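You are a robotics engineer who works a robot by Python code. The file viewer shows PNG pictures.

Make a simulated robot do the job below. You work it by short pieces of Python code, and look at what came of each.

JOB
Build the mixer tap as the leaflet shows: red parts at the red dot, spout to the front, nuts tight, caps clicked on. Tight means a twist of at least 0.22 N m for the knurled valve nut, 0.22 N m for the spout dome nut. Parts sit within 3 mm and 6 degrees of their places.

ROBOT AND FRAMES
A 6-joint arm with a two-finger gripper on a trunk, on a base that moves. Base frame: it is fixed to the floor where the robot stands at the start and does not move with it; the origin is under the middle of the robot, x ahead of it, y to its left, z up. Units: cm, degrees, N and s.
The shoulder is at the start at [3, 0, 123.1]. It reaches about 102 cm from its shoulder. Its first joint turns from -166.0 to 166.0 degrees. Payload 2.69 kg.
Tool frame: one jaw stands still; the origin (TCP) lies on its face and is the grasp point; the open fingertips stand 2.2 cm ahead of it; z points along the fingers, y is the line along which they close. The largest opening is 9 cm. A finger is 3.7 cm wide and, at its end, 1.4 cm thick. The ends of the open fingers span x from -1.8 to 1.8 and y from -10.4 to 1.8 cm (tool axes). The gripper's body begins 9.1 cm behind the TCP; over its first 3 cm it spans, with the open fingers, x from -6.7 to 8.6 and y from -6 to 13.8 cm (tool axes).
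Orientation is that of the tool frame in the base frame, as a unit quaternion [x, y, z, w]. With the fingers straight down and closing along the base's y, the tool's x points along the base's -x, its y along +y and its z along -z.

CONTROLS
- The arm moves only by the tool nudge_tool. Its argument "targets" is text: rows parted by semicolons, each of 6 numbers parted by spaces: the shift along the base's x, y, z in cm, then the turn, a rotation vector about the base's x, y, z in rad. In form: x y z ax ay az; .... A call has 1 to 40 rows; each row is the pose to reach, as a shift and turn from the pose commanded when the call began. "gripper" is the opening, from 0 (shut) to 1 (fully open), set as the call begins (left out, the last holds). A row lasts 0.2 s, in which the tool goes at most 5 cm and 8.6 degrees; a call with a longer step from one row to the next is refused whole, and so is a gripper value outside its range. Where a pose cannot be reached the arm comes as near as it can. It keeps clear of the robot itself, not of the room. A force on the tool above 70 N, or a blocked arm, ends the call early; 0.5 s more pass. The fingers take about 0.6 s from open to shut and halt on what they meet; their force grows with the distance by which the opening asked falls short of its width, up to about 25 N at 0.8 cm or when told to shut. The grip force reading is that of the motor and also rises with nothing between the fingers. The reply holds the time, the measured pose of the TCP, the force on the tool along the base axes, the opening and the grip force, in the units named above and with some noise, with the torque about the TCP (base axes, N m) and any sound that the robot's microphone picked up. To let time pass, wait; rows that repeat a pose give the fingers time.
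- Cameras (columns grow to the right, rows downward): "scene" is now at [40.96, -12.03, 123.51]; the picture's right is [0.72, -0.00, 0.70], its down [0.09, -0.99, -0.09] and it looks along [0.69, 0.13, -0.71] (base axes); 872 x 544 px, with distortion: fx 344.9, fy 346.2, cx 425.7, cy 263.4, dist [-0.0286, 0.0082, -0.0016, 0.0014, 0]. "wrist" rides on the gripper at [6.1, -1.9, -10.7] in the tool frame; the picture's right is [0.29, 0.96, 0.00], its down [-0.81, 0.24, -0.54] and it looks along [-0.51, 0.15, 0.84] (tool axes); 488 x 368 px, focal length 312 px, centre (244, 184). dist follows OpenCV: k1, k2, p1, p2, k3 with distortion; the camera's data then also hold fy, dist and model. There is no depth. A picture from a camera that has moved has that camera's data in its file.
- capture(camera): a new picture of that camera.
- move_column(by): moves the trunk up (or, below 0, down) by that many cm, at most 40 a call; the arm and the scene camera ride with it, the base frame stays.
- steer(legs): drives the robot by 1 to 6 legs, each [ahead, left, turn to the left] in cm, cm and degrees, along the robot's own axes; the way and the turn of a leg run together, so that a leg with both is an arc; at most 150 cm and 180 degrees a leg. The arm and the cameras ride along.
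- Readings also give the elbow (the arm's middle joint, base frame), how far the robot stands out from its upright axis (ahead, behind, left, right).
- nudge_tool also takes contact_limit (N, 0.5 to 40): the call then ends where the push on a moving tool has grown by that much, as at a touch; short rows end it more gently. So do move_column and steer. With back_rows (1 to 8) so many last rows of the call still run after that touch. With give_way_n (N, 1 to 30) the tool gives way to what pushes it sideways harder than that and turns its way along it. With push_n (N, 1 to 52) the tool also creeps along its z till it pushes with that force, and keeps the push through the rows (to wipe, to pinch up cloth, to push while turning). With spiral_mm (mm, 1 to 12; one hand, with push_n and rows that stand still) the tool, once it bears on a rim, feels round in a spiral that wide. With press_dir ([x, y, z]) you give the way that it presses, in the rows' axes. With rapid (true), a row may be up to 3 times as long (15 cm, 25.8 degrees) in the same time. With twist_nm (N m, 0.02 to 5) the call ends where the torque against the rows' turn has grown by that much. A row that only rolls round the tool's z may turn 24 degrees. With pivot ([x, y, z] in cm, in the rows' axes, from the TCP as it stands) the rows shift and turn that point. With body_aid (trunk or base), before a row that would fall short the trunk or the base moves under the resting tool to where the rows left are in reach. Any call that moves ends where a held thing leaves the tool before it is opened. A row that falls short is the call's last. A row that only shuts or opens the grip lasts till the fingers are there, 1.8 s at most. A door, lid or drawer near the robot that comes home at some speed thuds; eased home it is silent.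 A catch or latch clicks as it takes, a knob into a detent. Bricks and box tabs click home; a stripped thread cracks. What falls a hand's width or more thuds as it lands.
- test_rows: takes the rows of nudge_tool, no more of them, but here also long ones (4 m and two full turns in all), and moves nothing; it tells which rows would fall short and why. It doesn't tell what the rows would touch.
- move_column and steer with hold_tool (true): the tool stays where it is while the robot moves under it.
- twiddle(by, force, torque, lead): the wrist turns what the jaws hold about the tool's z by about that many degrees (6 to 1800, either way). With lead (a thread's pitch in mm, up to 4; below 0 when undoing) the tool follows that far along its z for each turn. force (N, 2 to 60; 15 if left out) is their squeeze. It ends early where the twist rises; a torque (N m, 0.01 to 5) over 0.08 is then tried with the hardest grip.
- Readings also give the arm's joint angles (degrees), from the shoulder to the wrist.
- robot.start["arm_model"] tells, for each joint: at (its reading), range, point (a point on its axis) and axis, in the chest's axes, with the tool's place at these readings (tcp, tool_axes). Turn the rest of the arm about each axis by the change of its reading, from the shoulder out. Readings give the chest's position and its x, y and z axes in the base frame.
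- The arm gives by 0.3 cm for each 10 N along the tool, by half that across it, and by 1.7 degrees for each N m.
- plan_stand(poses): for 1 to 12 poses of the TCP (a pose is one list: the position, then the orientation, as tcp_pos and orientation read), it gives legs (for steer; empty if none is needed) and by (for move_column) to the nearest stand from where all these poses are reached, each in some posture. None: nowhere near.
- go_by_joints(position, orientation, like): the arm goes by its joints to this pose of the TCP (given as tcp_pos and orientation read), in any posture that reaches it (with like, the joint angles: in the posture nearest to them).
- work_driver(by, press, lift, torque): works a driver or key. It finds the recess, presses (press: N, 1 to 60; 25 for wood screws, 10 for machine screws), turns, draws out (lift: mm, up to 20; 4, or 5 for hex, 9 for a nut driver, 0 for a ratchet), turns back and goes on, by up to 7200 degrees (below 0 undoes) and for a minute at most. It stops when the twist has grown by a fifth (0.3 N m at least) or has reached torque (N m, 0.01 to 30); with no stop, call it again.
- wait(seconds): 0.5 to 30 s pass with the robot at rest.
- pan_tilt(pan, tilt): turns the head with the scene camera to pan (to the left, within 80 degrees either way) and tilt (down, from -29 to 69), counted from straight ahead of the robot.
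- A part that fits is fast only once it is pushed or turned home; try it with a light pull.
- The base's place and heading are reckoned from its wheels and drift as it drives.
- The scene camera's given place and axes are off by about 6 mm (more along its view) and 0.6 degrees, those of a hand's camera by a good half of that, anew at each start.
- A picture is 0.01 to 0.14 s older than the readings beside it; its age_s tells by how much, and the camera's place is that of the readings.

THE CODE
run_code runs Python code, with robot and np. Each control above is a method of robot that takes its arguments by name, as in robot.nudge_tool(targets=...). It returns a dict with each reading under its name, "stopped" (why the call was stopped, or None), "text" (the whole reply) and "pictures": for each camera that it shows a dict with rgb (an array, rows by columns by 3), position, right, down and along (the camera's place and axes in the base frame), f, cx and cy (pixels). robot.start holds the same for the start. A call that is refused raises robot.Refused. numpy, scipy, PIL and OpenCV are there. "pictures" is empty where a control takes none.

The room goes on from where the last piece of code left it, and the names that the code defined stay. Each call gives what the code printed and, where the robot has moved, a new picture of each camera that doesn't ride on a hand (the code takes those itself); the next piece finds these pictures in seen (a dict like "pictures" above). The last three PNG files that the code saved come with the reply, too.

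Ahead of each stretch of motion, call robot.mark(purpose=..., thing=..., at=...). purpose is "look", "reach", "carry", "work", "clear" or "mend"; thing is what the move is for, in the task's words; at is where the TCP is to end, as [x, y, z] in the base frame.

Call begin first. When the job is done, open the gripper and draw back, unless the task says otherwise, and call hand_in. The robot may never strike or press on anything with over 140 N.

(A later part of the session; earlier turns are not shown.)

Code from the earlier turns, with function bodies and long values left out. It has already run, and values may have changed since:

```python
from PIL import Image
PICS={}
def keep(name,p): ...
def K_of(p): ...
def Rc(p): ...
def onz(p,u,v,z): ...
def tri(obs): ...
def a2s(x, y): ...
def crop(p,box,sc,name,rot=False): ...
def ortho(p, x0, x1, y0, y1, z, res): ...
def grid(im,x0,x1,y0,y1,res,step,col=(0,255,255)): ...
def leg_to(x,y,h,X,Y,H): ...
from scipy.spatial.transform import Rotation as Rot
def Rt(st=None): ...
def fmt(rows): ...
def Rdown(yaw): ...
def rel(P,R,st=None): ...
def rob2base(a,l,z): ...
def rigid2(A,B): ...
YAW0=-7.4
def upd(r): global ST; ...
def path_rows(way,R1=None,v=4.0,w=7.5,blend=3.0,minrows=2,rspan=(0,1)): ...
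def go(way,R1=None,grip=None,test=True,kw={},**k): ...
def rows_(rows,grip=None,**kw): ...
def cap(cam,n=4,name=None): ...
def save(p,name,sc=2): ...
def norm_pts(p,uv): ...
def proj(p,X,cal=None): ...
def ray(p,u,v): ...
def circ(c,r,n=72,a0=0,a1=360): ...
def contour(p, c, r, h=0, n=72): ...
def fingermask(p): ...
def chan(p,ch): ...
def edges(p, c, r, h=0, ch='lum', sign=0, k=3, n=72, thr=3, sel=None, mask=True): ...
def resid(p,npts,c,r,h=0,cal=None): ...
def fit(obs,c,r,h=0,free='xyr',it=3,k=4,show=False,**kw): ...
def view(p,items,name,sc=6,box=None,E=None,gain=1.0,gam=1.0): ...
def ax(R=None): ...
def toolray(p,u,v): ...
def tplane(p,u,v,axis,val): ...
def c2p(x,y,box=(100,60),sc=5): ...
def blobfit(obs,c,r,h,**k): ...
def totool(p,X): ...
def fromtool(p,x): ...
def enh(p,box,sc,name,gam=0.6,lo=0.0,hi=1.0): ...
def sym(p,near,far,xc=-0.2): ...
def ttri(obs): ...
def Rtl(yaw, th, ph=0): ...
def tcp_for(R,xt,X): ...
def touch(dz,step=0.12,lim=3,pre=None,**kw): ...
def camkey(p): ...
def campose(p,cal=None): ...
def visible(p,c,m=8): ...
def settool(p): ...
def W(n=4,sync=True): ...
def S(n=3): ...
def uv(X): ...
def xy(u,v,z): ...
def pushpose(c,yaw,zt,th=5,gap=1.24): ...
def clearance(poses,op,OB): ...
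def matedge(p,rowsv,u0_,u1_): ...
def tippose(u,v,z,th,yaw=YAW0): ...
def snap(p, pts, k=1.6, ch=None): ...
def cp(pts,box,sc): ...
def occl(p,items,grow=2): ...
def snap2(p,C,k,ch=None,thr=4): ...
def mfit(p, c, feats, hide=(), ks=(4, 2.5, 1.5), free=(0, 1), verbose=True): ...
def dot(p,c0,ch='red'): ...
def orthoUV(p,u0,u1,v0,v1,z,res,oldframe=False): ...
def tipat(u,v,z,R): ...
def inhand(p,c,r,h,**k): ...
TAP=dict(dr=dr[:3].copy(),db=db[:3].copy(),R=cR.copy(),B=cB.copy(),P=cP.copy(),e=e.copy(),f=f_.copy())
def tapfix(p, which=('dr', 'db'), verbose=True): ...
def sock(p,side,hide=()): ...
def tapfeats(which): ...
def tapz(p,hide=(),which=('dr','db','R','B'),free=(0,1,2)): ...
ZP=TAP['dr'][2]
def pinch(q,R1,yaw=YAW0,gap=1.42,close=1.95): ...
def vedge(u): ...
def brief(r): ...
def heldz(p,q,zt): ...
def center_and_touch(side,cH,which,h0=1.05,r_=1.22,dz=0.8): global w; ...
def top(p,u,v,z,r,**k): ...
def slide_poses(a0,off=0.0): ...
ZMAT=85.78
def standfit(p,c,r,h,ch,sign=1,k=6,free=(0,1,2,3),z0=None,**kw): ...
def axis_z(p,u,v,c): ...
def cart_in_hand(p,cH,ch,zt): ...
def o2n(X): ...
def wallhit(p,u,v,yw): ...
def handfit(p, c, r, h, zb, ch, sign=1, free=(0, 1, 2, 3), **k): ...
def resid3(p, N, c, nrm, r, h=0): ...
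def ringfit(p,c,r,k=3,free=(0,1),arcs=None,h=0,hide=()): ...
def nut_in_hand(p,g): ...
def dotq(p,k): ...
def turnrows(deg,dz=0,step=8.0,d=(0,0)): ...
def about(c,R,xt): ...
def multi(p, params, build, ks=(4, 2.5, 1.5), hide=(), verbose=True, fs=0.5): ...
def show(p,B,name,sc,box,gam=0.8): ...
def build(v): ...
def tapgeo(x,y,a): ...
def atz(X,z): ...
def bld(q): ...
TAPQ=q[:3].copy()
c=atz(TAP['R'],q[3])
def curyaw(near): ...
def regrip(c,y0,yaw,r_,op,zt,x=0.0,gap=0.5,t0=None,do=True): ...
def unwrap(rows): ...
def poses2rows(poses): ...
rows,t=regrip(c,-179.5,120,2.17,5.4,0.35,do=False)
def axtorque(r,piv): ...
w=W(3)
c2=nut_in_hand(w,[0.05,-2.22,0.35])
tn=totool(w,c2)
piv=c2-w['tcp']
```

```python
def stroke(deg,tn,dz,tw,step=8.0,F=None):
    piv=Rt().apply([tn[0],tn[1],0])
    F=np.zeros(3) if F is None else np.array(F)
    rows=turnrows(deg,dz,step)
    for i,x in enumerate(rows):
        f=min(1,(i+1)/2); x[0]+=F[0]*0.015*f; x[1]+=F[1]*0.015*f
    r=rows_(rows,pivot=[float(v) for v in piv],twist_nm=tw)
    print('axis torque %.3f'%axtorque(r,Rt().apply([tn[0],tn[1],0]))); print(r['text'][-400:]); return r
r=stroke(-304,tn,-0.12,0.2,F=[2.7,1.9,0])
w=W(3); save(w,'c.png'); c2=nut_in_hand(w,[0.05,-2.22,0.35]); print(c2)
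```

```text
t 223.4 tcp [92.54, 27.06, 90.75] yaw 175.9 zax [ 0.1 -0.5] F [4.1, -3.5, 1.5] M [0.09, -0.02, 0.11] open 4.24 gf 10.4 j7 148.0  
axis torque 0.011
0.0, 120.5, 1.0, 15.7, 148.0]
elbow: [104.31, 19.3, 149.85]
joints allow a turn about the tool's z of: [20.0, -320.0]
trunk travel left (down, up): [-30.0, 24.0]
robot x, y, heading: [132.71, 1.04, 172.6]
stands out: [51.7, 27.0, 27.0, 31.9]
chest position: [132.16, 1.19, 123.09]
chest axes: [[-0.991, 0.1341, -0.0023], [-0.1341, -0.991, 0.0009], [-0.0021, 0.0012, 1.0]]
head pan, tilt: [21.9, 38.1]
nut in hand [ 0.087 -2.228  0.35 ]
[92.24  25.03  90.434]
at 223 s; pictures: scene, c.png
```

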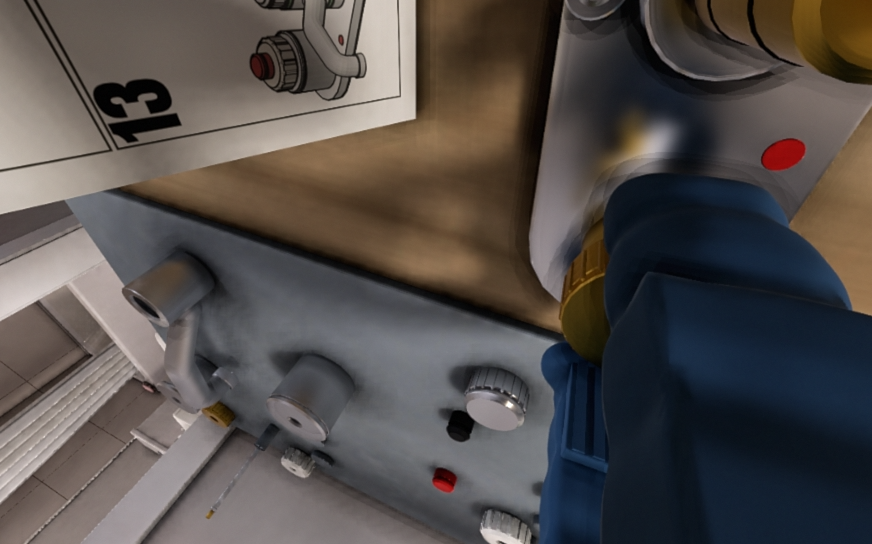

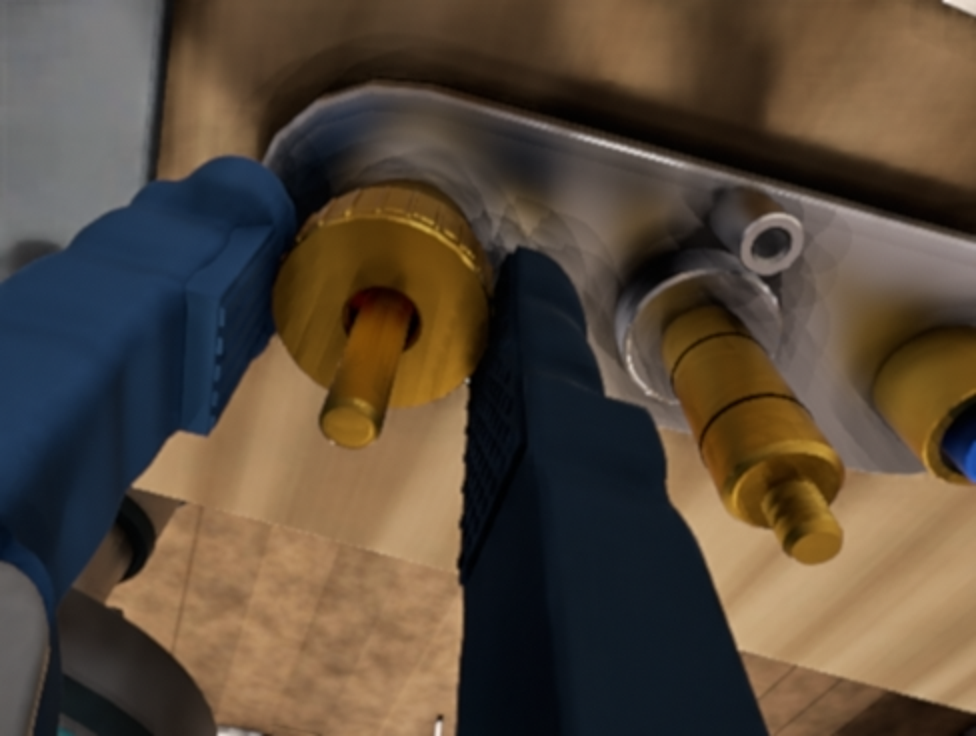

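```python
q=multi(w,np.r_[TAPQ,90.43,93.85],bld,ks=(4,2.5,1.5)); print('stem-nut',q[4]-q[3])
def cycle(c2,y0,y1,deg,tw=0.2,g=3.9,zt=0.3,thing='knurled valve nut (red side)',dz=-0.1):
    global w
    robot.mark(purpose='work',thing=thing,at=[float(v) for v in about(c2,Rdown(y1+deg),[0,-2.22,zt])])
    r=regrip(c2,y0,y1,2.17,5.4,zt,t0=totool(w,c2))
    w=W(3); c3=nut_in_hand(w,[0,-2.27,zt]); tn=totool(w,c3)
    assert abs(tn[0])<0.35 and -2.5<tn[1]<-2.1
    sh=Rt().apply([0,tn[1]+2.24,0])
    r=rows_([list(sh)]*2,grip=g)
    w=W(3); c3=nut_in_hand(w,[tn[0],-2.23,zt]); tn=totool(w,c3)
    r=stroke(deg,tn,dz,tw,F=r['mean force'])
    w=W(3); c3=nut_in_hand(w,tn); return c3,r
c2,r=cycle(c2,-184,122,-308)
save(w,'c.png'); q=multi(w,q,bld,ks=(4,2.5,1.5)); print('stem-nut',q[4]-q[3])
```

```text
multi [92.547 32.709 87.418 90.514 93.9  ] n [30, 27, 50, 40, 33, 66, 40, 13] med 0.5
stem-nut 3.386666341276495
t 231.5 tcp [94.25, 26.22, 90.63] yaw 122.1 zax [ 0.4 -0.4] F [-0.1, -0.1, -0.3] M [0.02, -0.01, 0.03] open 5.34 gf 0.0 j7 -157.6  
nut in hand [-0.007 -2.331  0.3  ]
t 232.5 tcp [94.16, 26.12, 90.68] yaw 122.1 zax [ 0.1 -0.1] F [2.3, 2.1, 0.2] M [-0.06, 0.04, 0.04] open 4.34 gf 12.5 j7 -156.6  
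nut in hand [-0.011 -2.266  0.3  ]
Traceback (most recent call last):
  File "code109", line 14, in <module>
    c2,r=cycle(c2,-184,122,-308)
         ~~~~~^^^^^^^^^^^^^^^^^^
  File "code109", line 12, in cycle
    r=stroke(deg,tn,dz,tw,F=r['mean force'])
                            ~^^^^^^^^^^^^^^
KeyError: 'mean force'
at 233 s; pictures: scene
```

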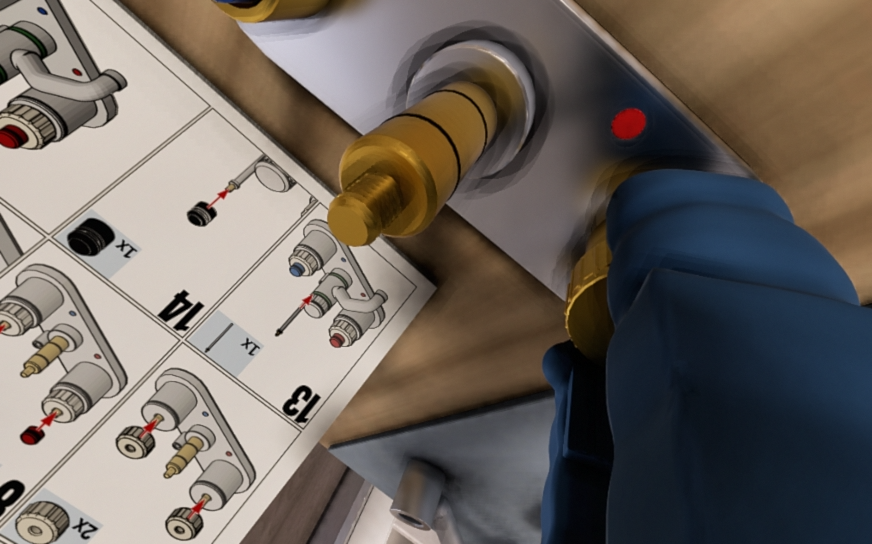

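```python
def cycle(c2,y0,y1,deg,tw=0.2,g=3.9,zt=0.3,thing='knurled valve nut (red side)',dz=-0.1):
    global w
    robot.mark(purpose='work',thing=thing,at=[float(v) for v in about(c2,Rdown(y1+deg),[0,-2.22,zt])])
    r=regrip(c2,y0,y1,2.17,5.4,zt,t0=totool(w,c2))
    w=W(3); c3=nut_in_hand(w,[0,-2.27,zt]); tn=totool(w,c3)
    assert abs(tn[0])<0.35 and -2.5<tn[1]<-2.1
    sh=Rt().apply([0,tn[1]+2.27,0])
    r=rows_([list(sh)]*2,grip=g)
    w=W(3); c3=nut_in_hand(w,[tn[0],-2.23,zt]); tn=totool(w,c3)
    r=stroke(deg,tn,dz,tw,F=r.get('mean force',r['ft_force']))
    w=W(3); c3=nut_in_hand(w,tn); return c3,r
tn=np.array([-0.011,-2.26,0.3])
r=stroke(-308,tn,-0.1,0.2,F=[2.3,2.1,0])
w=W(3); c2=nut_in_hand(w,tn)
save(w,'c.png'); q=multi(w,q,bld,ks=(4,2.5,1.5)); print('stem-nut',q[4]-q[3])
```

```text
t 241.1 tcp [92.6, 27.08, 90.45] yaw 174.0 zax [0.5 0.2] F [3.6, -2.7, 0.3] M [-0.14, -0.01, 0.08] open 4.23 gf 11.3 j7 152.1  
axis torque -0.007
0.0, 120.6, -0.9, 15.5, 152.1]
elbow: [103.6, 19.05, 149.43]
joints allow a turn about the tool's z of: [20.0, -320.0]
trunk travel left (down, up): [-30.0, 24.0]
robot x, y, heading: [132.71, 1.04, 172.6]
stands out: [51.8, 27.0, 27.0, 31.7]
chest position: [132.2, 1.13, 123.02]
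chest axes: [[-0.991, 0.1341, -0.0025], [-0.1341, -0.991, 0.0009], [-0.0023, 0.0012, 1.0]]
head pan, tilt: [21.9, 38.1]
nut in hand [ 0.108 -2.229  0.299]
multi [92.485 32.614 87.876 90.294 93.775] n [13, 30, 40, 46, 34, 75, 51, 21] med 0.55
stem-nut 3.480623869228708
at 241 s; pictures: scene, c.png
```

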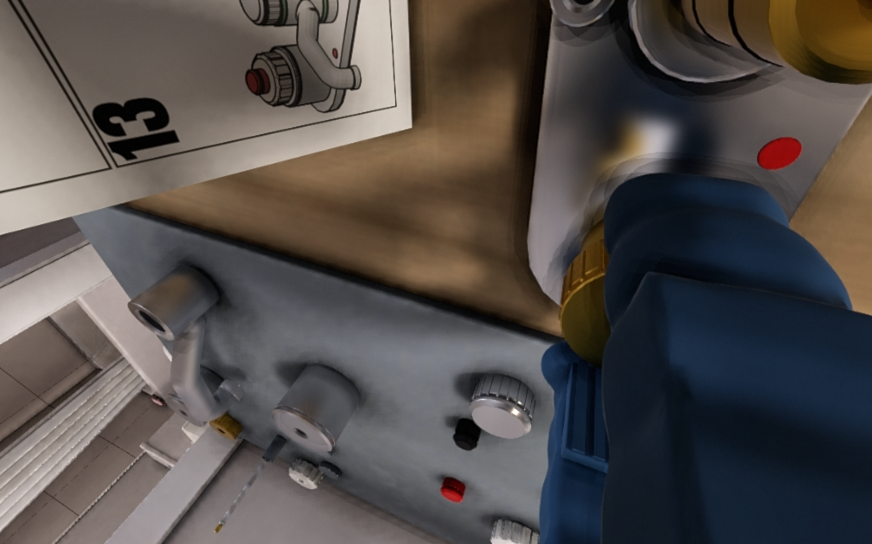

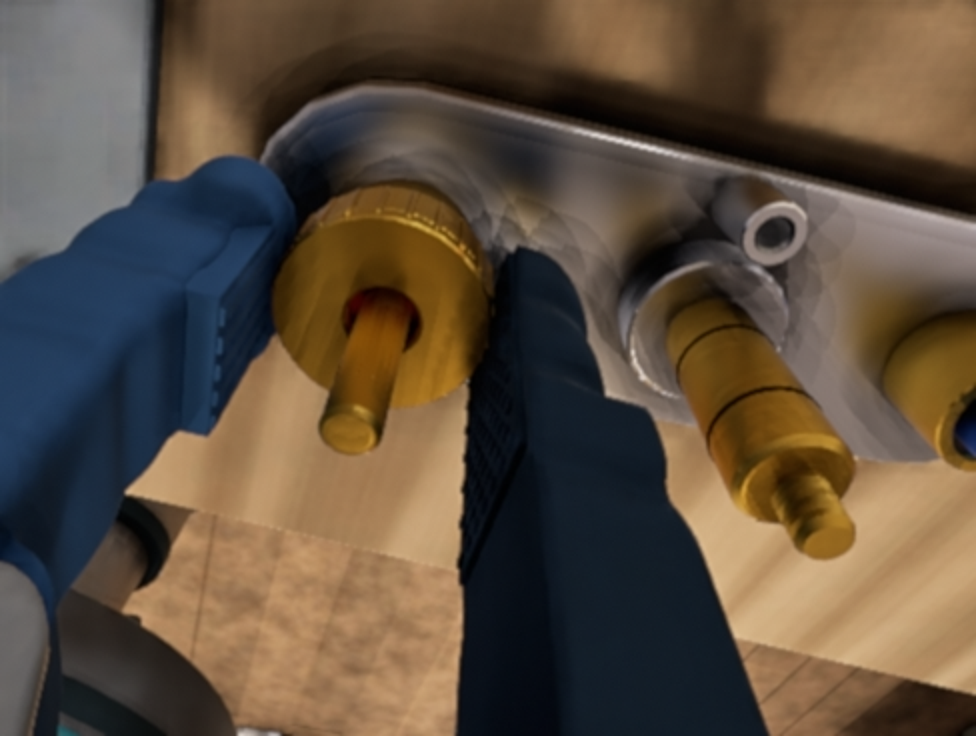

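```python
c2,r=cycle(c2,-186,122,-308,zt=0.33)
save(w,'c.png'); q=multi(w,q,bld,ks=(4,2.5,1.5)); print('stem-nut',q[4]-q[3])
```

```text
t 249.4 tcp [94.07, 26.15, 90.62] yaw 121.8 zax [0.2 0.1] F [0.8, -0.2, 1.8] M [-0.01, 0.02, -0.01] open 5.36 gf 0.0 j7 -155.6  
nut in hand [-0.076 -2.286  0.33 ]
t 250.4 tcp [94.06, 26.15, 90.61] yaw 121.8 zax [0.1 0.5] F [2.7, 0.5, 1.7] M [0.02, 0.05, -0.02] open 4.38 gf 12.2 j7 -154.7  
nut in hand [-0.096 -2.274  0.33 ]
t 258.7 tcp [90.53, 26.12, 90.47] yaw -129.8 zax [ 0.1 -0.5] F [-0.8, -2.5, 1.3] M [0.0, -0.02, 0.0] open 4.26 gf 9.9 j7 96.0 STOP stopped in row 33: the torque grew by the amount asked; the commanded  
axis torque 0.056
of: [70.0, -270.0]
trunk travel left (down, up): [-30.0, 24.0]
robot x, y, heading: [132.71, 1.04, 172.6]
stands out: [56.9, 27.0, 27.0, 27.0]
chest position: [132.16, 1.12, 123.01]
chest axes: [[-0.991, 0.1341, -0.0029], [-0.1341, -0.991, 0.0009], [-0.0028, 0.0013, 1.0]]
head pan, tilt: [21.9, 38.1]
stopped in row 33: the torque grew by the amount asked; the commanded pose is now the measured one
nut in hand [-0.106 -2.244  0.329]
multi [91.597 32.509 93.328 90.358 93.928] n [18, 14, 46] med 0.35
stem-nut 3.5692973824021834
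at 259 s; pictures: scene, c.png
```

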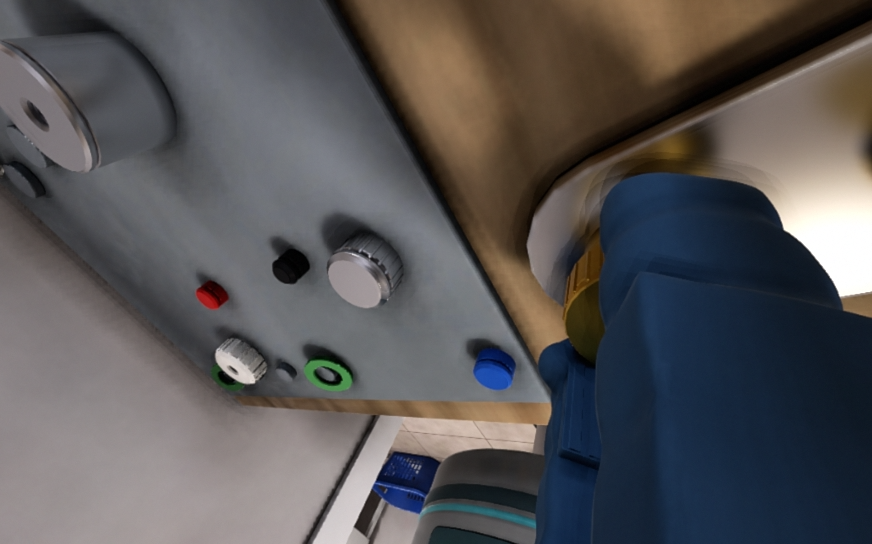

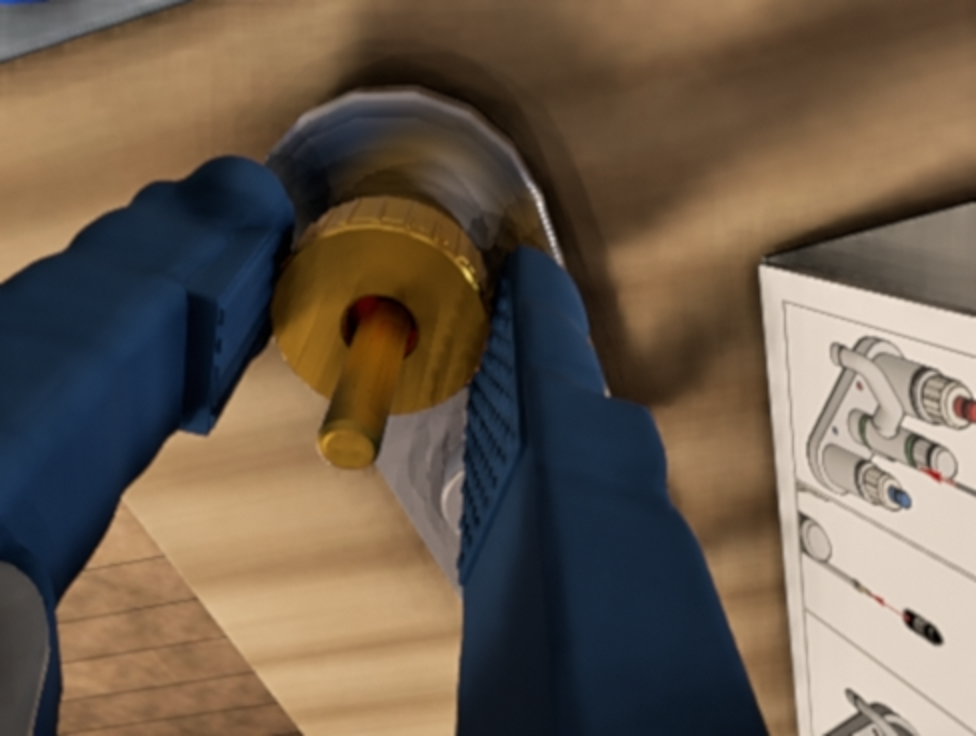

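```python
tn=totool(w,c2); wprev=w
r=stroke(-30,tn,0,0.3,step=1.5)
w=W(3); c2=nut_in_hand(w,tn); save(w,'c.png')
```

```text
t 264.6 tcp [91.43, 26.92, 90.43] yaw -159.4 zax [-0.5 -0.2] F [-3.6, 1.3, -0.5] M [0.0, 0.04, -0.03] open 4.35 gf 11.5 j7 123.7  
axis torque 0.033
0, 119.6, 1.8, 15.5, 123.7]
elbow: [103.71, 18.78, 149.5]
joints allow a turn about the tool's z of: [50.0, -300.0]
trunk travel left (down, up): [-30.0, 24.0]
robot x, y, heading: [132.71, 1.04, 172.6]
stands out: [54.0, 27.0, 27.0, 30.9]
chest position: [132.19, 1.09, 123.06]
chest axes: [[-0.9909, 0.1342, -0.0033], [-0.1342, -0.9909, 0.0013], [-0.0031, 0.0017, 1.0]]
head pan, tilt: [21.9, 38.1]
nut in hand [-0.049 -2.253  0.33 ]
at 265 s; pictures: scene, c.png
```

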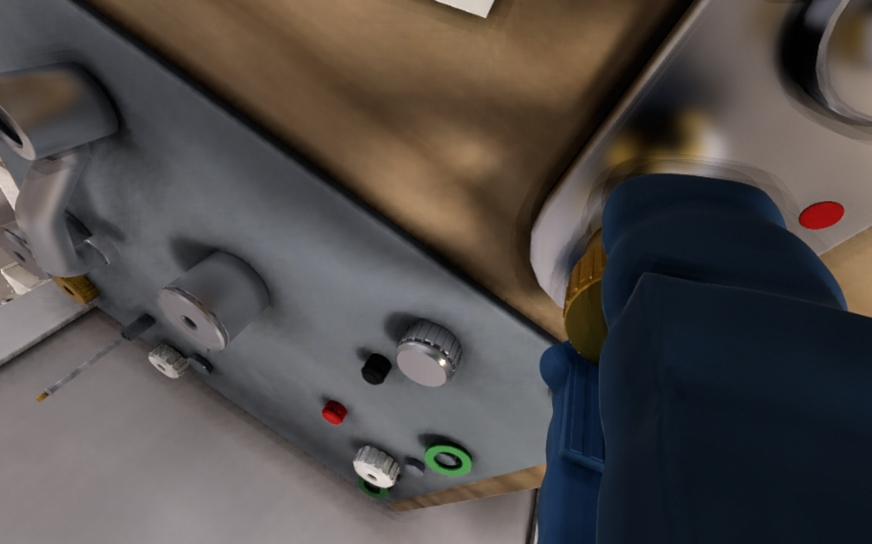

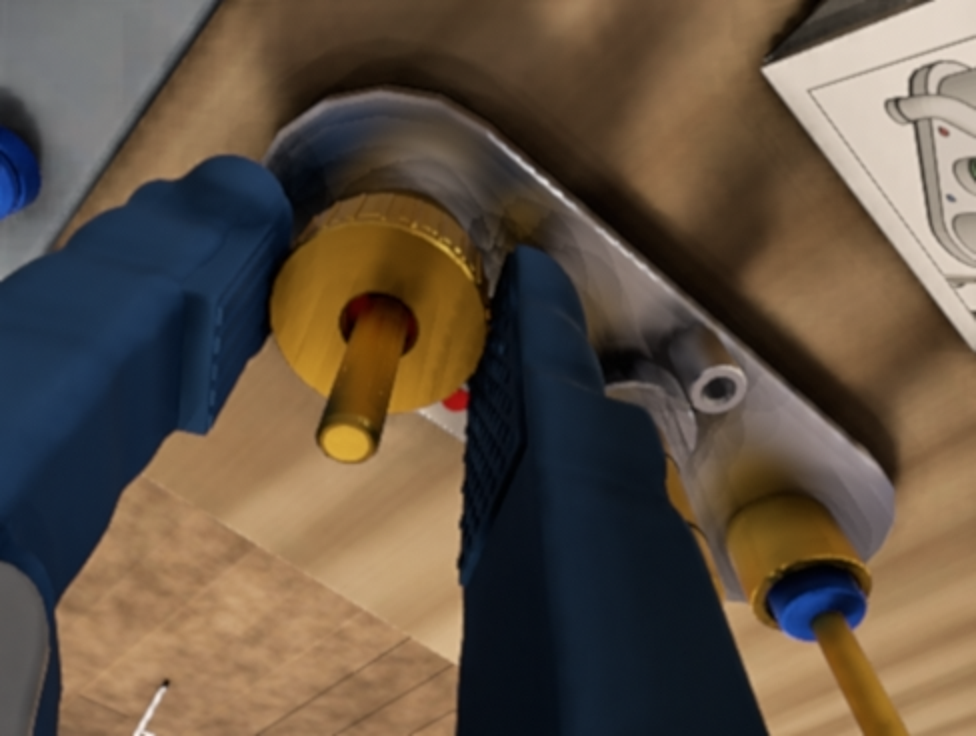

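```python
def stroke(deg,tn,dz,tw,step=8.0,F=None):
    piv=Rt().apply([tn[0],tn[1],0])
    F=np.zeros(3) if F is None else np.array(F)
    rows=turnrows(deg,dz,step)
    for i,x in enumerate(rows):
        f=min(1,(i+1)/2); x[0]+=F[0]*0.015*f; x[1]+=F[1]*0.015*f
    r=rows_(rows,pivot=[float(v) for v in piv],twist_nm=tw)
    print('axis torque %.3f'%axtorque(r,Rt().apply([tn[0],tn[1],0]))); return r
q=multi(w,np.r_[TAPQ,90.2,93.85],bld,ks=(4,2.5,1.5)); print('stem-nut',q[4]-q[3])
c2,r=cycle(c2,-160,122,-308,zt=0.33,tw=0.27)
save(w,'c.png'); q=multi(w,q,bld,ks=(4,2.5,1.5)); print('stem-nut',q[4]-q[3])
```

```text
multi [92.524 32.617 87.254 90.23  93.767] n [27, 27, 37, 67, 62, 58] med 0.43
stem-nut 3.536952716007278
t 272.1 tcp [94.25, 26.23, 90.5] yaw 122.1 zax [ 0.5 -0.4] F [-0.1, 0.8, 0.9] M [-0.01, -0.01, -0.02] open 5.4 gf 0.0 j7 -157.7  
nut in hand [ 0.098 -2.353  0.329]
t 273.1 tcp [94.25, 25.92, 90.5] yaw 121.9 zax [ 0.3 -0.3] F [1.6, -1.2, 0.9] M [-0.03, -0.01, 0.21] open 4.36 gf 14.4 j7 -156.8  
nut in hand [ 0.197 -2.292  0.329]
t 281.7 tcp [92.76, 26.95, 90.38] yaw 173.8 zax [0.5 0.1] F [1.3, -4.9, 0.2] M [0.02, -0.02, 0.23] open 4.43 gf 14.5 j7 152.4  
axis torque 0.179
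nut in hand [ 0.367 -2.201  0.328]
multi [92.364 32.467 86.828 90.393 93.637] n [1, 7, 44, 41, 43, 67, 51, 23] med 0.48
stem-nut 3.2446652713660598
at 282 s; pictures: scene, c.png
```

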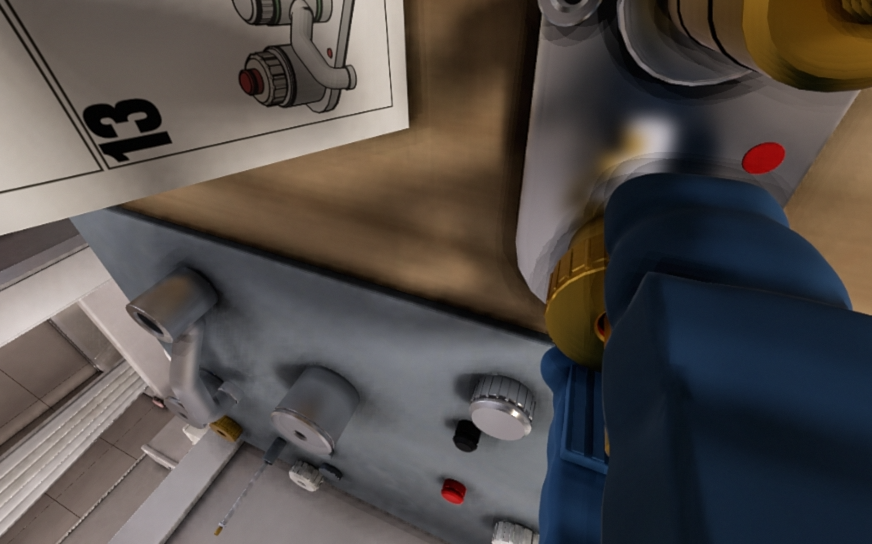

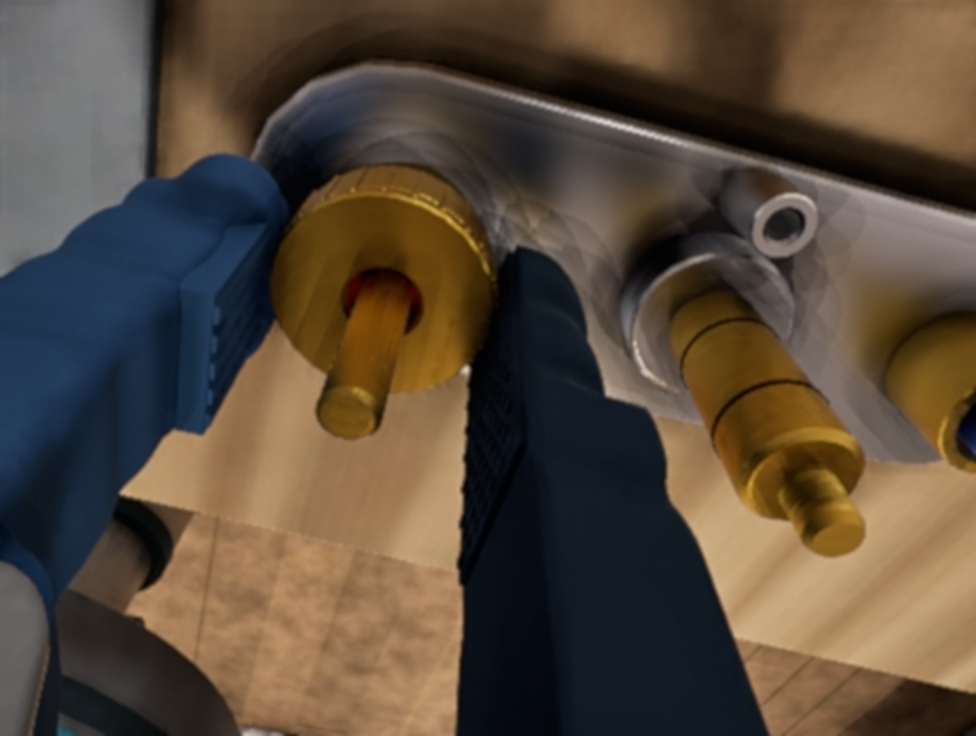

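```python
def bldn(q):
    R_=np.array([q[0],q[1],0])
    return [(atz(R_,q[2]),2.08,0,(0,70)),(atz(R_,q[2]-0.08),2.17,0,(180,75)),(atz(R_,q[3]),0.46,0,(180,100)),(atz(R_,q[2]),0.68,0,(0,100))]
names=[k for k in PICS if k.startswith('w')][-16:]
for k in names:
    p=PICS[k]; 
    try:
        c_=mfit(p,fromtool(p,[0.1,-2.25,0.33]),[(0,2.08,0,(0,70)),(-0.08,2.17,0,(180,75))],ks=(6,4,2,1.5),verbose=False)
        qq=multi(p,[c_[0],c_[1],c_[2],c_[2]+3.5],bldn,ks=(4,2.5,1.5,1.5),verbose=False)
        m=Rot.from_quat(p['quat']).as_matrix()
        print(k,'yaw %.0f'%np.degrees(np.arctan2(m[1,0],m[0,0])),qq.round(2),'stem-nut %.3f'%(qq[3]-qq[2]),totool(p,qq[:3]).round(2),len(multi.E))
    except Exception as e: print(k,e)
view(w,[tuple(b[0])+(b[1],b[2]) for b in bldn(qq)],'d.png',sc=5,E=multi.E)
```

```text
w90 yaw -180 [91.98 24.98 90.84 94.05] stem-nut 3.217 [-0.17 -2.4   0.17] 143
w91 yaw -180 [91.97 24.98 90.85 94.07] stem-nut 3.215 [-0.16 -2.39  0.15] 141
w92 yaw -180 [91.98 24.98 90.84 94.05] stem-nut 3.215 [-0.17 -2.4   0.17] 142
w93 yaw 120 [92.23 25.03 90.59 94.  ] stem-nut 3.415 [ 0.09 -2.23  0.27] 98
w94 yaw 120 [92.05 25.33 90.83 94.28] stem-nut 3.448 [ 0.28 -2.22  0.06] 127
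w95 yaw 176 [92.19 25.04 90.55 93.92] stem-nut 3.374 [ 0.14 -2.22  0.23] 112
w96 yaw 122 [92.21 25.24 90.77 94.13] stem-nut 3.363 [ 0.22 -2.35 -0.06] 127
w97 yaw 122 [92.07 25.21 90.77 94.15] stem-nut 3.379 [ 0.21 -2.26  0.02] 141
w98 yaw 174 [92.07 24.92 90.45 93.92] stem-nut 3.472 [ 0.16 -2.23  0.19] 111
w99 yaw 122 [92.23 25.19 90.52 94.02] stem-nut 3.501 [ 0.14 -2.28  0.06] 125
w100 yaw 122 [92.1  25.31 90.48 93.99] stem-nut 3.503 [ 0.12 -2.27  0.06] 132
w101 yaw -130 [91.97 24.75 90.51 94.06] stem-nut 3.553 [ 0.06 -2.14  0.03] 108
w102 yaw -160 [91.96 24.91 90.48 93.99] stem-nut 3.511 [ 0.15 -2.22  0.08] 129
w103 yaw 122 [92.14 25.16 90.24 93.87] stem-nut 3.639 [ 0.14 -2.36  0.24] 126
w104 yaw 122 [92.15 25.16 90.25 93.83] stem-nut 3.579 [ 0.22 -2.31  0.29] 120
w105 yaw 174 [91.77 24.8  90.27 93.83] stem-nut 3.557 [ 0.57 -2.3   0.16] 118
at 282 s; pictures: d.png
```

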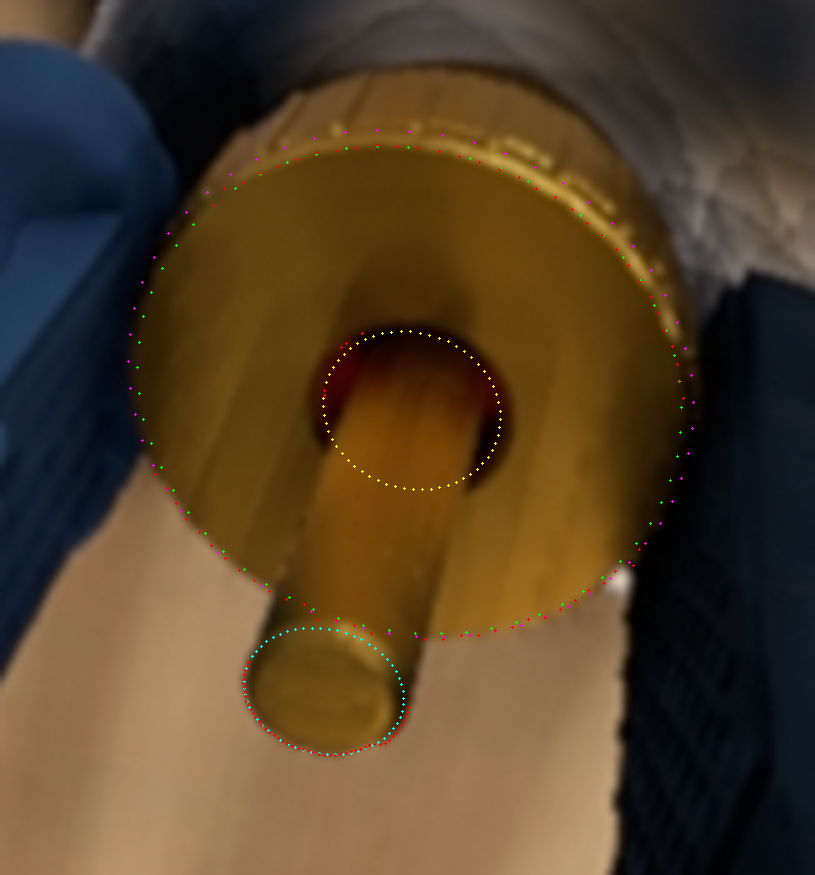

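```python
tn=np.array([0.37,-2.22,0.33])
r=rows_([[0,0,0]]*2,grip=3.5); print('axis torque %.3f'%axtorque(r,Rt().apply([tn[0],tn[1],0])))
wa=W(3)
r=stroke(-6,tn,0,0.2,step=0.5)
w=W(3); save(w,'c.png')
```

```text
t 282.6 tcp [92.76, 26.94, 90.37] yaw 173.8 zax [ 0.5 -0. ] F [-0.2, -7.1, 0.5] M [0.0, -0.07, 0.21] open 4.35 gf 24.7 j7 151.8  {'mean force': [1.05, -7.0, 0.48]}
axis torque 0.145
t 286.3 tcp [92.87, 26.9, 90.35] yaw 168.1 zax [ 0.2 -0.3] F [-1.4, -7.1, 0.2] M [0.01, -0.01, 0.24] open 4.35 gf 24.7 j7 156.0  
axis torque 0.211
at 286 s; pictures: scene, c.png
```

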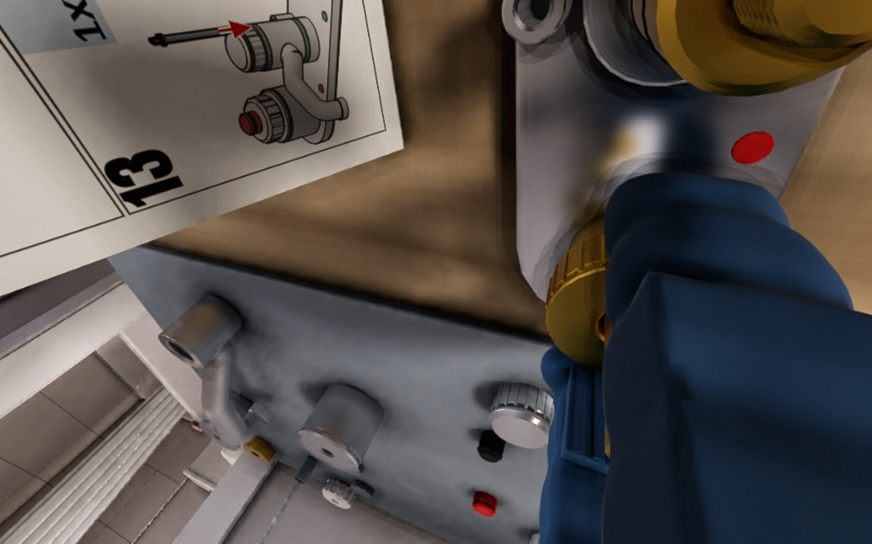

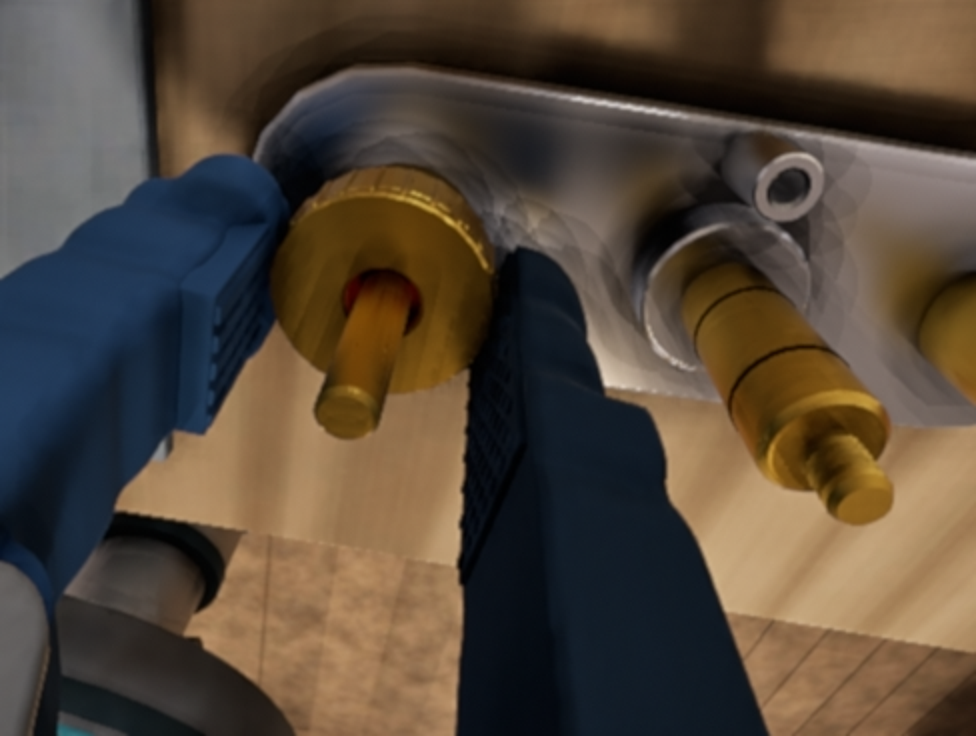

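```python
def crop(p,box,sc=6,gam=0.7):
    rgb=(255*np.clip((p['rgb']/255.)**gam,0,1)).astype(np.uint8)
    return np.array(Image.fromarray(rgb).crop(box).resize(((box[2]-box[0])*sc,(box[3]-box[1])*sc),Image.BICUBIC))
box=(125,70,260,150)
Image.fromarray(np.concatenate([crop(p,box) for p in (PICS['w105'],wa,w)],0)).save('c.png')
def bld2(q):
    T=tapgeo(*q[:3]); dz=q[3]
    return [(atz(T['R'],93.85+dz),0.46,0,(180,100)),(atz(T['P'],ZP+7.82+dz),0.48,0,(180,100)),(atz(T['P'],ZP+6.46+dz),1.056,0,(180,110)),
            (atz(T['G'],ZP+2.0+dz),0.74,0,None),(atz(T['G'],ZP+2.0+dz),0.30,0,None)]
for p in (PICS['w95'],PICS['w98'],PICS['w105'],wa,w): multi(p,[92.4,32.5,87,0],bld2,ks=(5,3,2,1.5))
```

```text
multi [92.532 32.711 87.582  0.048] n [49, 45, 45, 66, 41] med 0.56
multi [92.463 32.595 87.046  0.067] n [50, 44, 41, 64, 41] med 0.49
multi [92.397 32.554 87.729 -0.06 ] n [4, 40, 42, 73, 52] med 0.36
multi [92.3   32.52  87.104 -0.085] n [6, 39, 47, 75, 53] med 0.39
multi [92.386 32.631 87.077 -0.005] n [4, 42, 50, 78, 46] med 0.47
at 286 s; pictures: c.png
```

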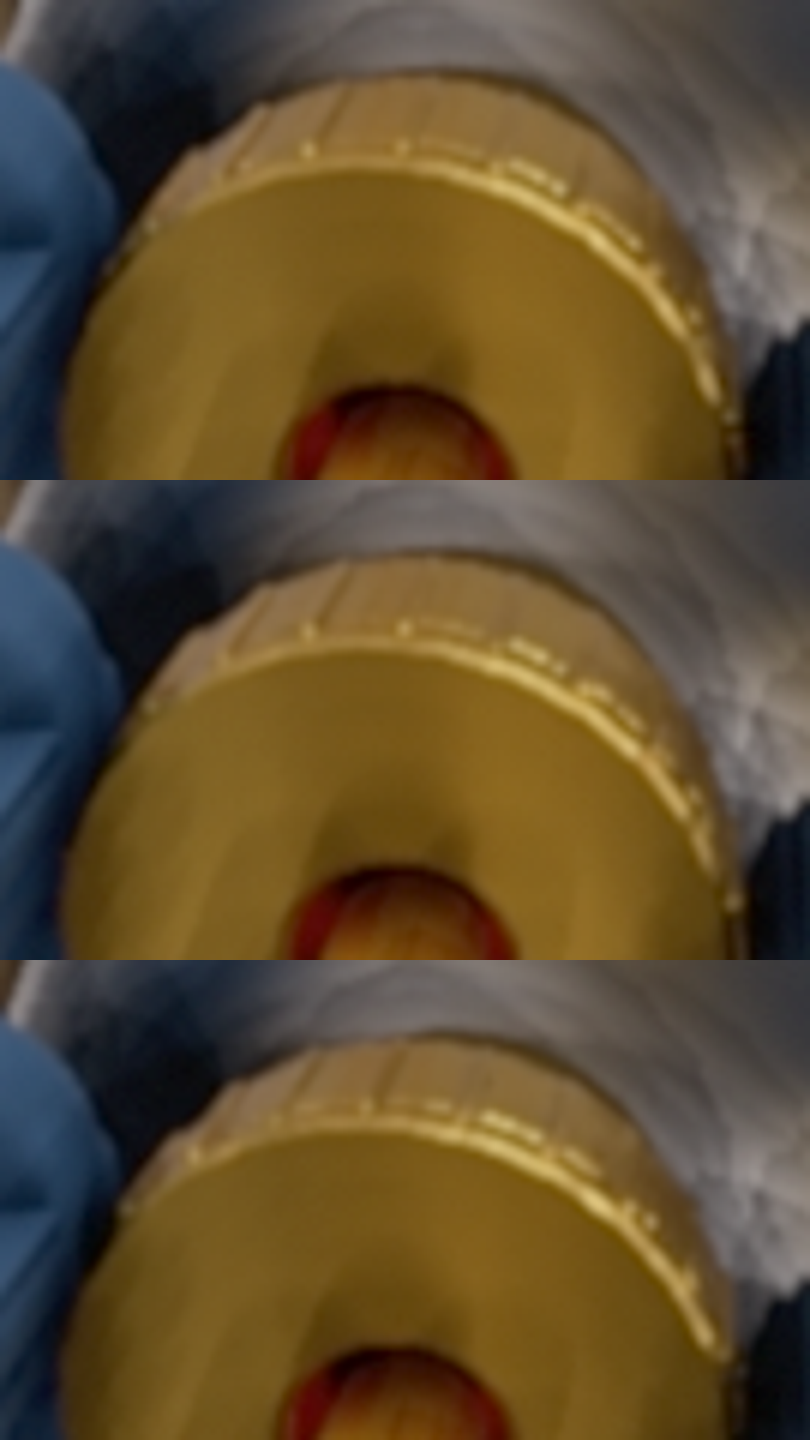

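```python
wa=w
r=stroke(-14,tn,0,0.14,step=0.75,F=[-1.4,-7.1,0])
w=W(3)
Image.fromarray(np.concatenate([crop(p,box) for p in (wa,w)],0)).save('c.png')
multi(w,[92.4,32.5,87,0],bld2,ks=(5,3,2,1.5)); nut_in_hand(w,tn)
```

```text
t 290.7 tcp [93.19, 26.62, 90.38] yaw 154.8 zax [ 0.2 -0.5] F [-0.6, -2.9, 0.2] M [0.04, -0.03, -0.04] open 4.24 gf 21.1 j7 169.2 STOP stopped in row 19: the torque grew by the amount asked; the commanded  
axis torque -0.066
multi [92.346 32.773 89.509 -0.126] n [3, 37, 36, 42, 66] med 0.46
nut in hand [ 0.374 -2.199  0.33 ]
at 291 s; pictures: scene, c.png
```

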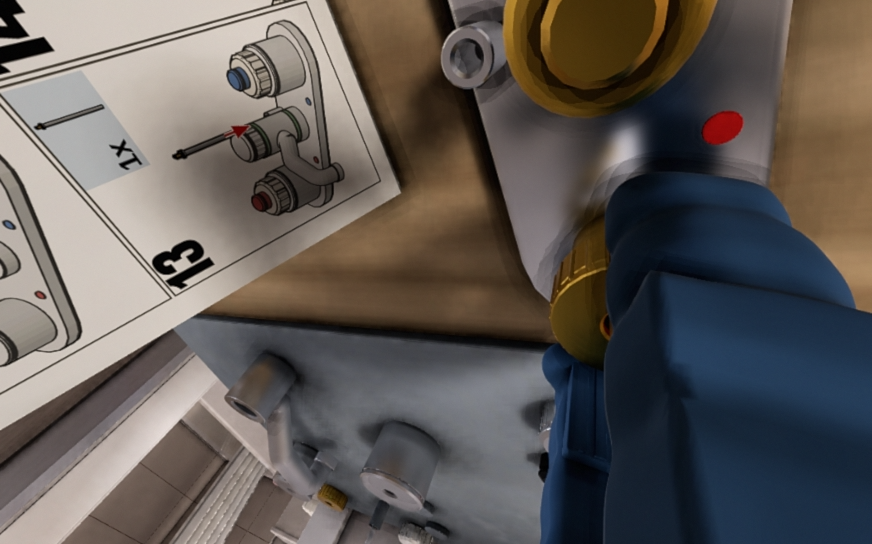

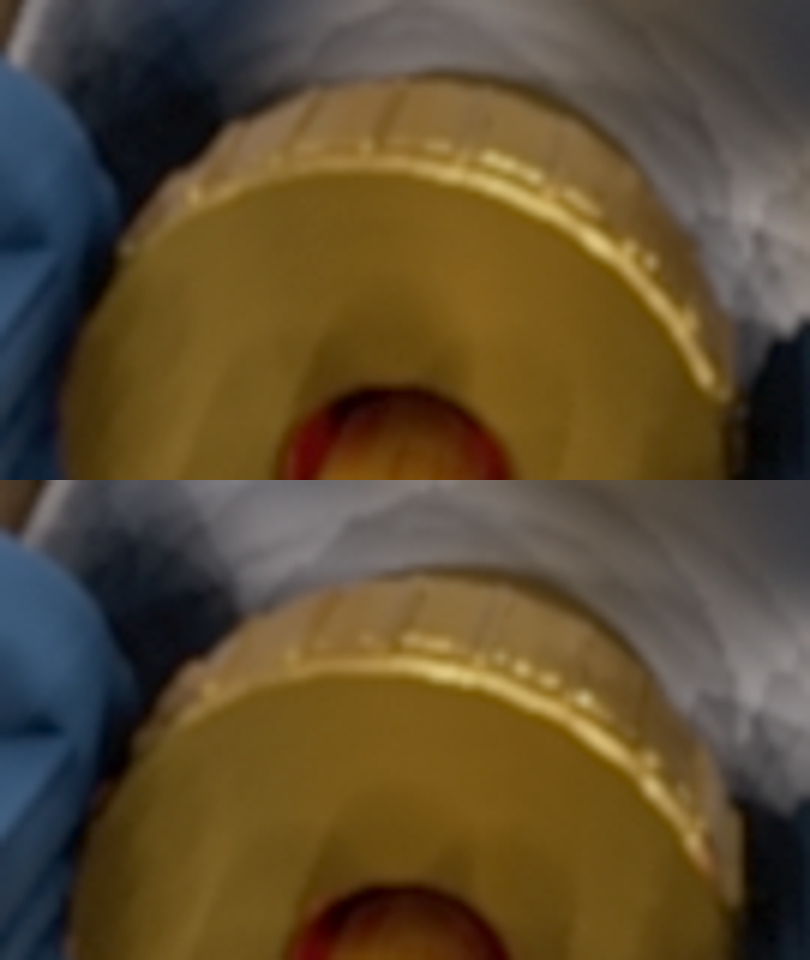

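```python
piv=Rt().apply([tn[0],tn[1],0])
rows=turnrows(-1.0,0,0.5); rows+=[rows[-1]]*2
r=rows_(rows,pivot=[float(v) for v in piv]); print('axis torque %.3f'%axtorque(r,piv))
def readtorque(piv,n=6):
    T=[]
    for i in range(n):
        r=robot.capture(camera='wrist')
        if 'moment' in r: T.append(axtorque(r,piv))
    return np.round(T,3)
print(readtorque(piv))
```

```text
t 291.6 tcp [93.19, 26.62, 90.38] yaw 154.7 zax [ 0.3 -0.7] F [1.0, -1.3, -0.3] M [0.12, -0.08, 0.18] open 4.24 gf 21.1 j7 169.1  {'mean force': [-0.15, -2.85, 0.93]}
axis torque 0.146
[]
at 292 s; pictures: scene
```

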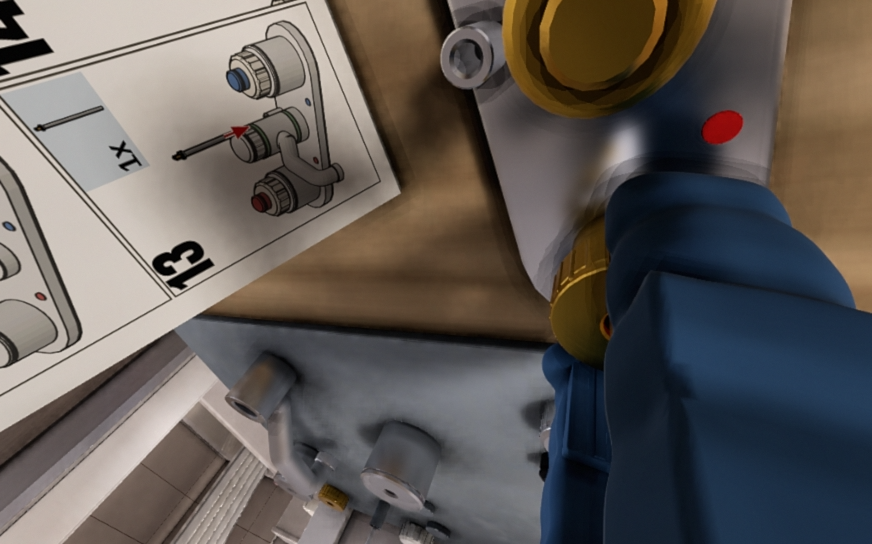

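```python
wa=W(2)
r=rows_(rows,pivot=[float(v) for v in piv]); print('axis torque %.3f'%axtorque(r,piv))
w=W(3)
Image.fromarray(np.concatenate([crop(p,box) for p in (wa,w)],0)).save('c.png')
```

```text
t 292.5 tcp [93.24, 26.6, 90.37] yaw 153.7 zax [ 0.3 -0.7] F [-1.7, -2.9, 0.9] M [-0.1, 0.09, 0.44] open 4.24 gf 21.7 j7 169.6  {'mean force': [-1.69, -2.75, 0.71]}
axis torque 0.436
at 293 s; pictures: scene, c.png
```

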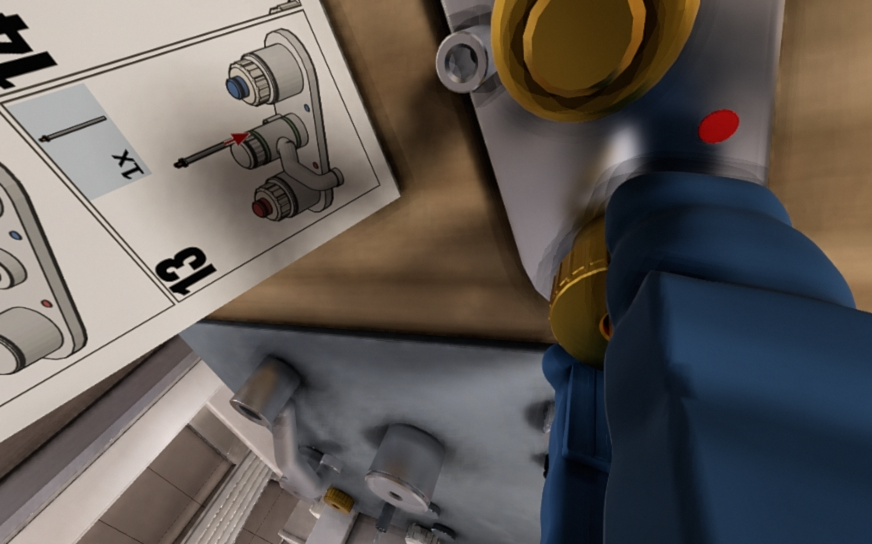

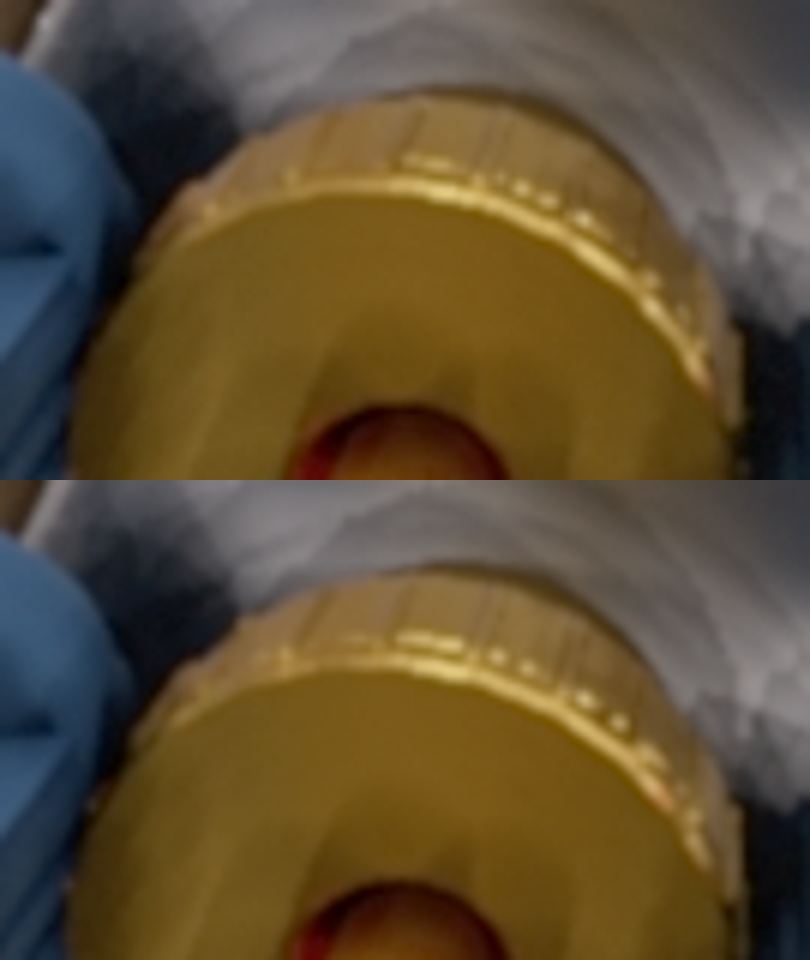

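```python
p=PICS['w98']
for px in [(150,505),(400,560),(700,630),(950,685)]:
    print(uv(onz(p,px[0]/2,px[1]/2,85.18)))
def pose(P,R): return [float(v) for v in P]+[float(v) for v in R.as_quat()]
NA=xy(49.4,-6.3,ZMAT+1.66); print(NA)
Ra=Rdown(YAW0+107); Pa=about(NA,Ra,[0,-2.3,0.4])
ps=[pose(Pa,Ra),pose(Pa+[0,0,8],Ra),pose(TAP['B']+[2.2,0,1.5],Rdown(90)),pose(TAP['R']+[2.2,0,1.5],Rdown(90))]
print(robot.plan_stand(poses=ps)['text'])
ps2=ps+[pose(xy(93.4,14,88.5),Rdown(0)),pose(xy(93.6,28.3,88.0),Rdown(0))]
print(robot.plan_stand(poses=ps2)['text'])
print([k for k in PICS if k.startswith('s')][:60])
```

```text
[101.012  30.311  85.18 ]
[101.084  39.492  85.18 ]
[101.43   52.533  85.18 ]
[101.551  65.381  85.18 ]
[ 48.177 -12.61   87.44 ]
legs: None
by: None
legs: None
by: None
['s0', 's1', 's2', 's3', 's4', 's5', 's6', 's7', 's8', 's9', 's11', 's14', 's22', 's23', 's25', 's31', 's36', 's41', 's51', 's60', 's67', 's71', 's72', 's78', 's89', 's90']
at 293 s; pictures: scene
```

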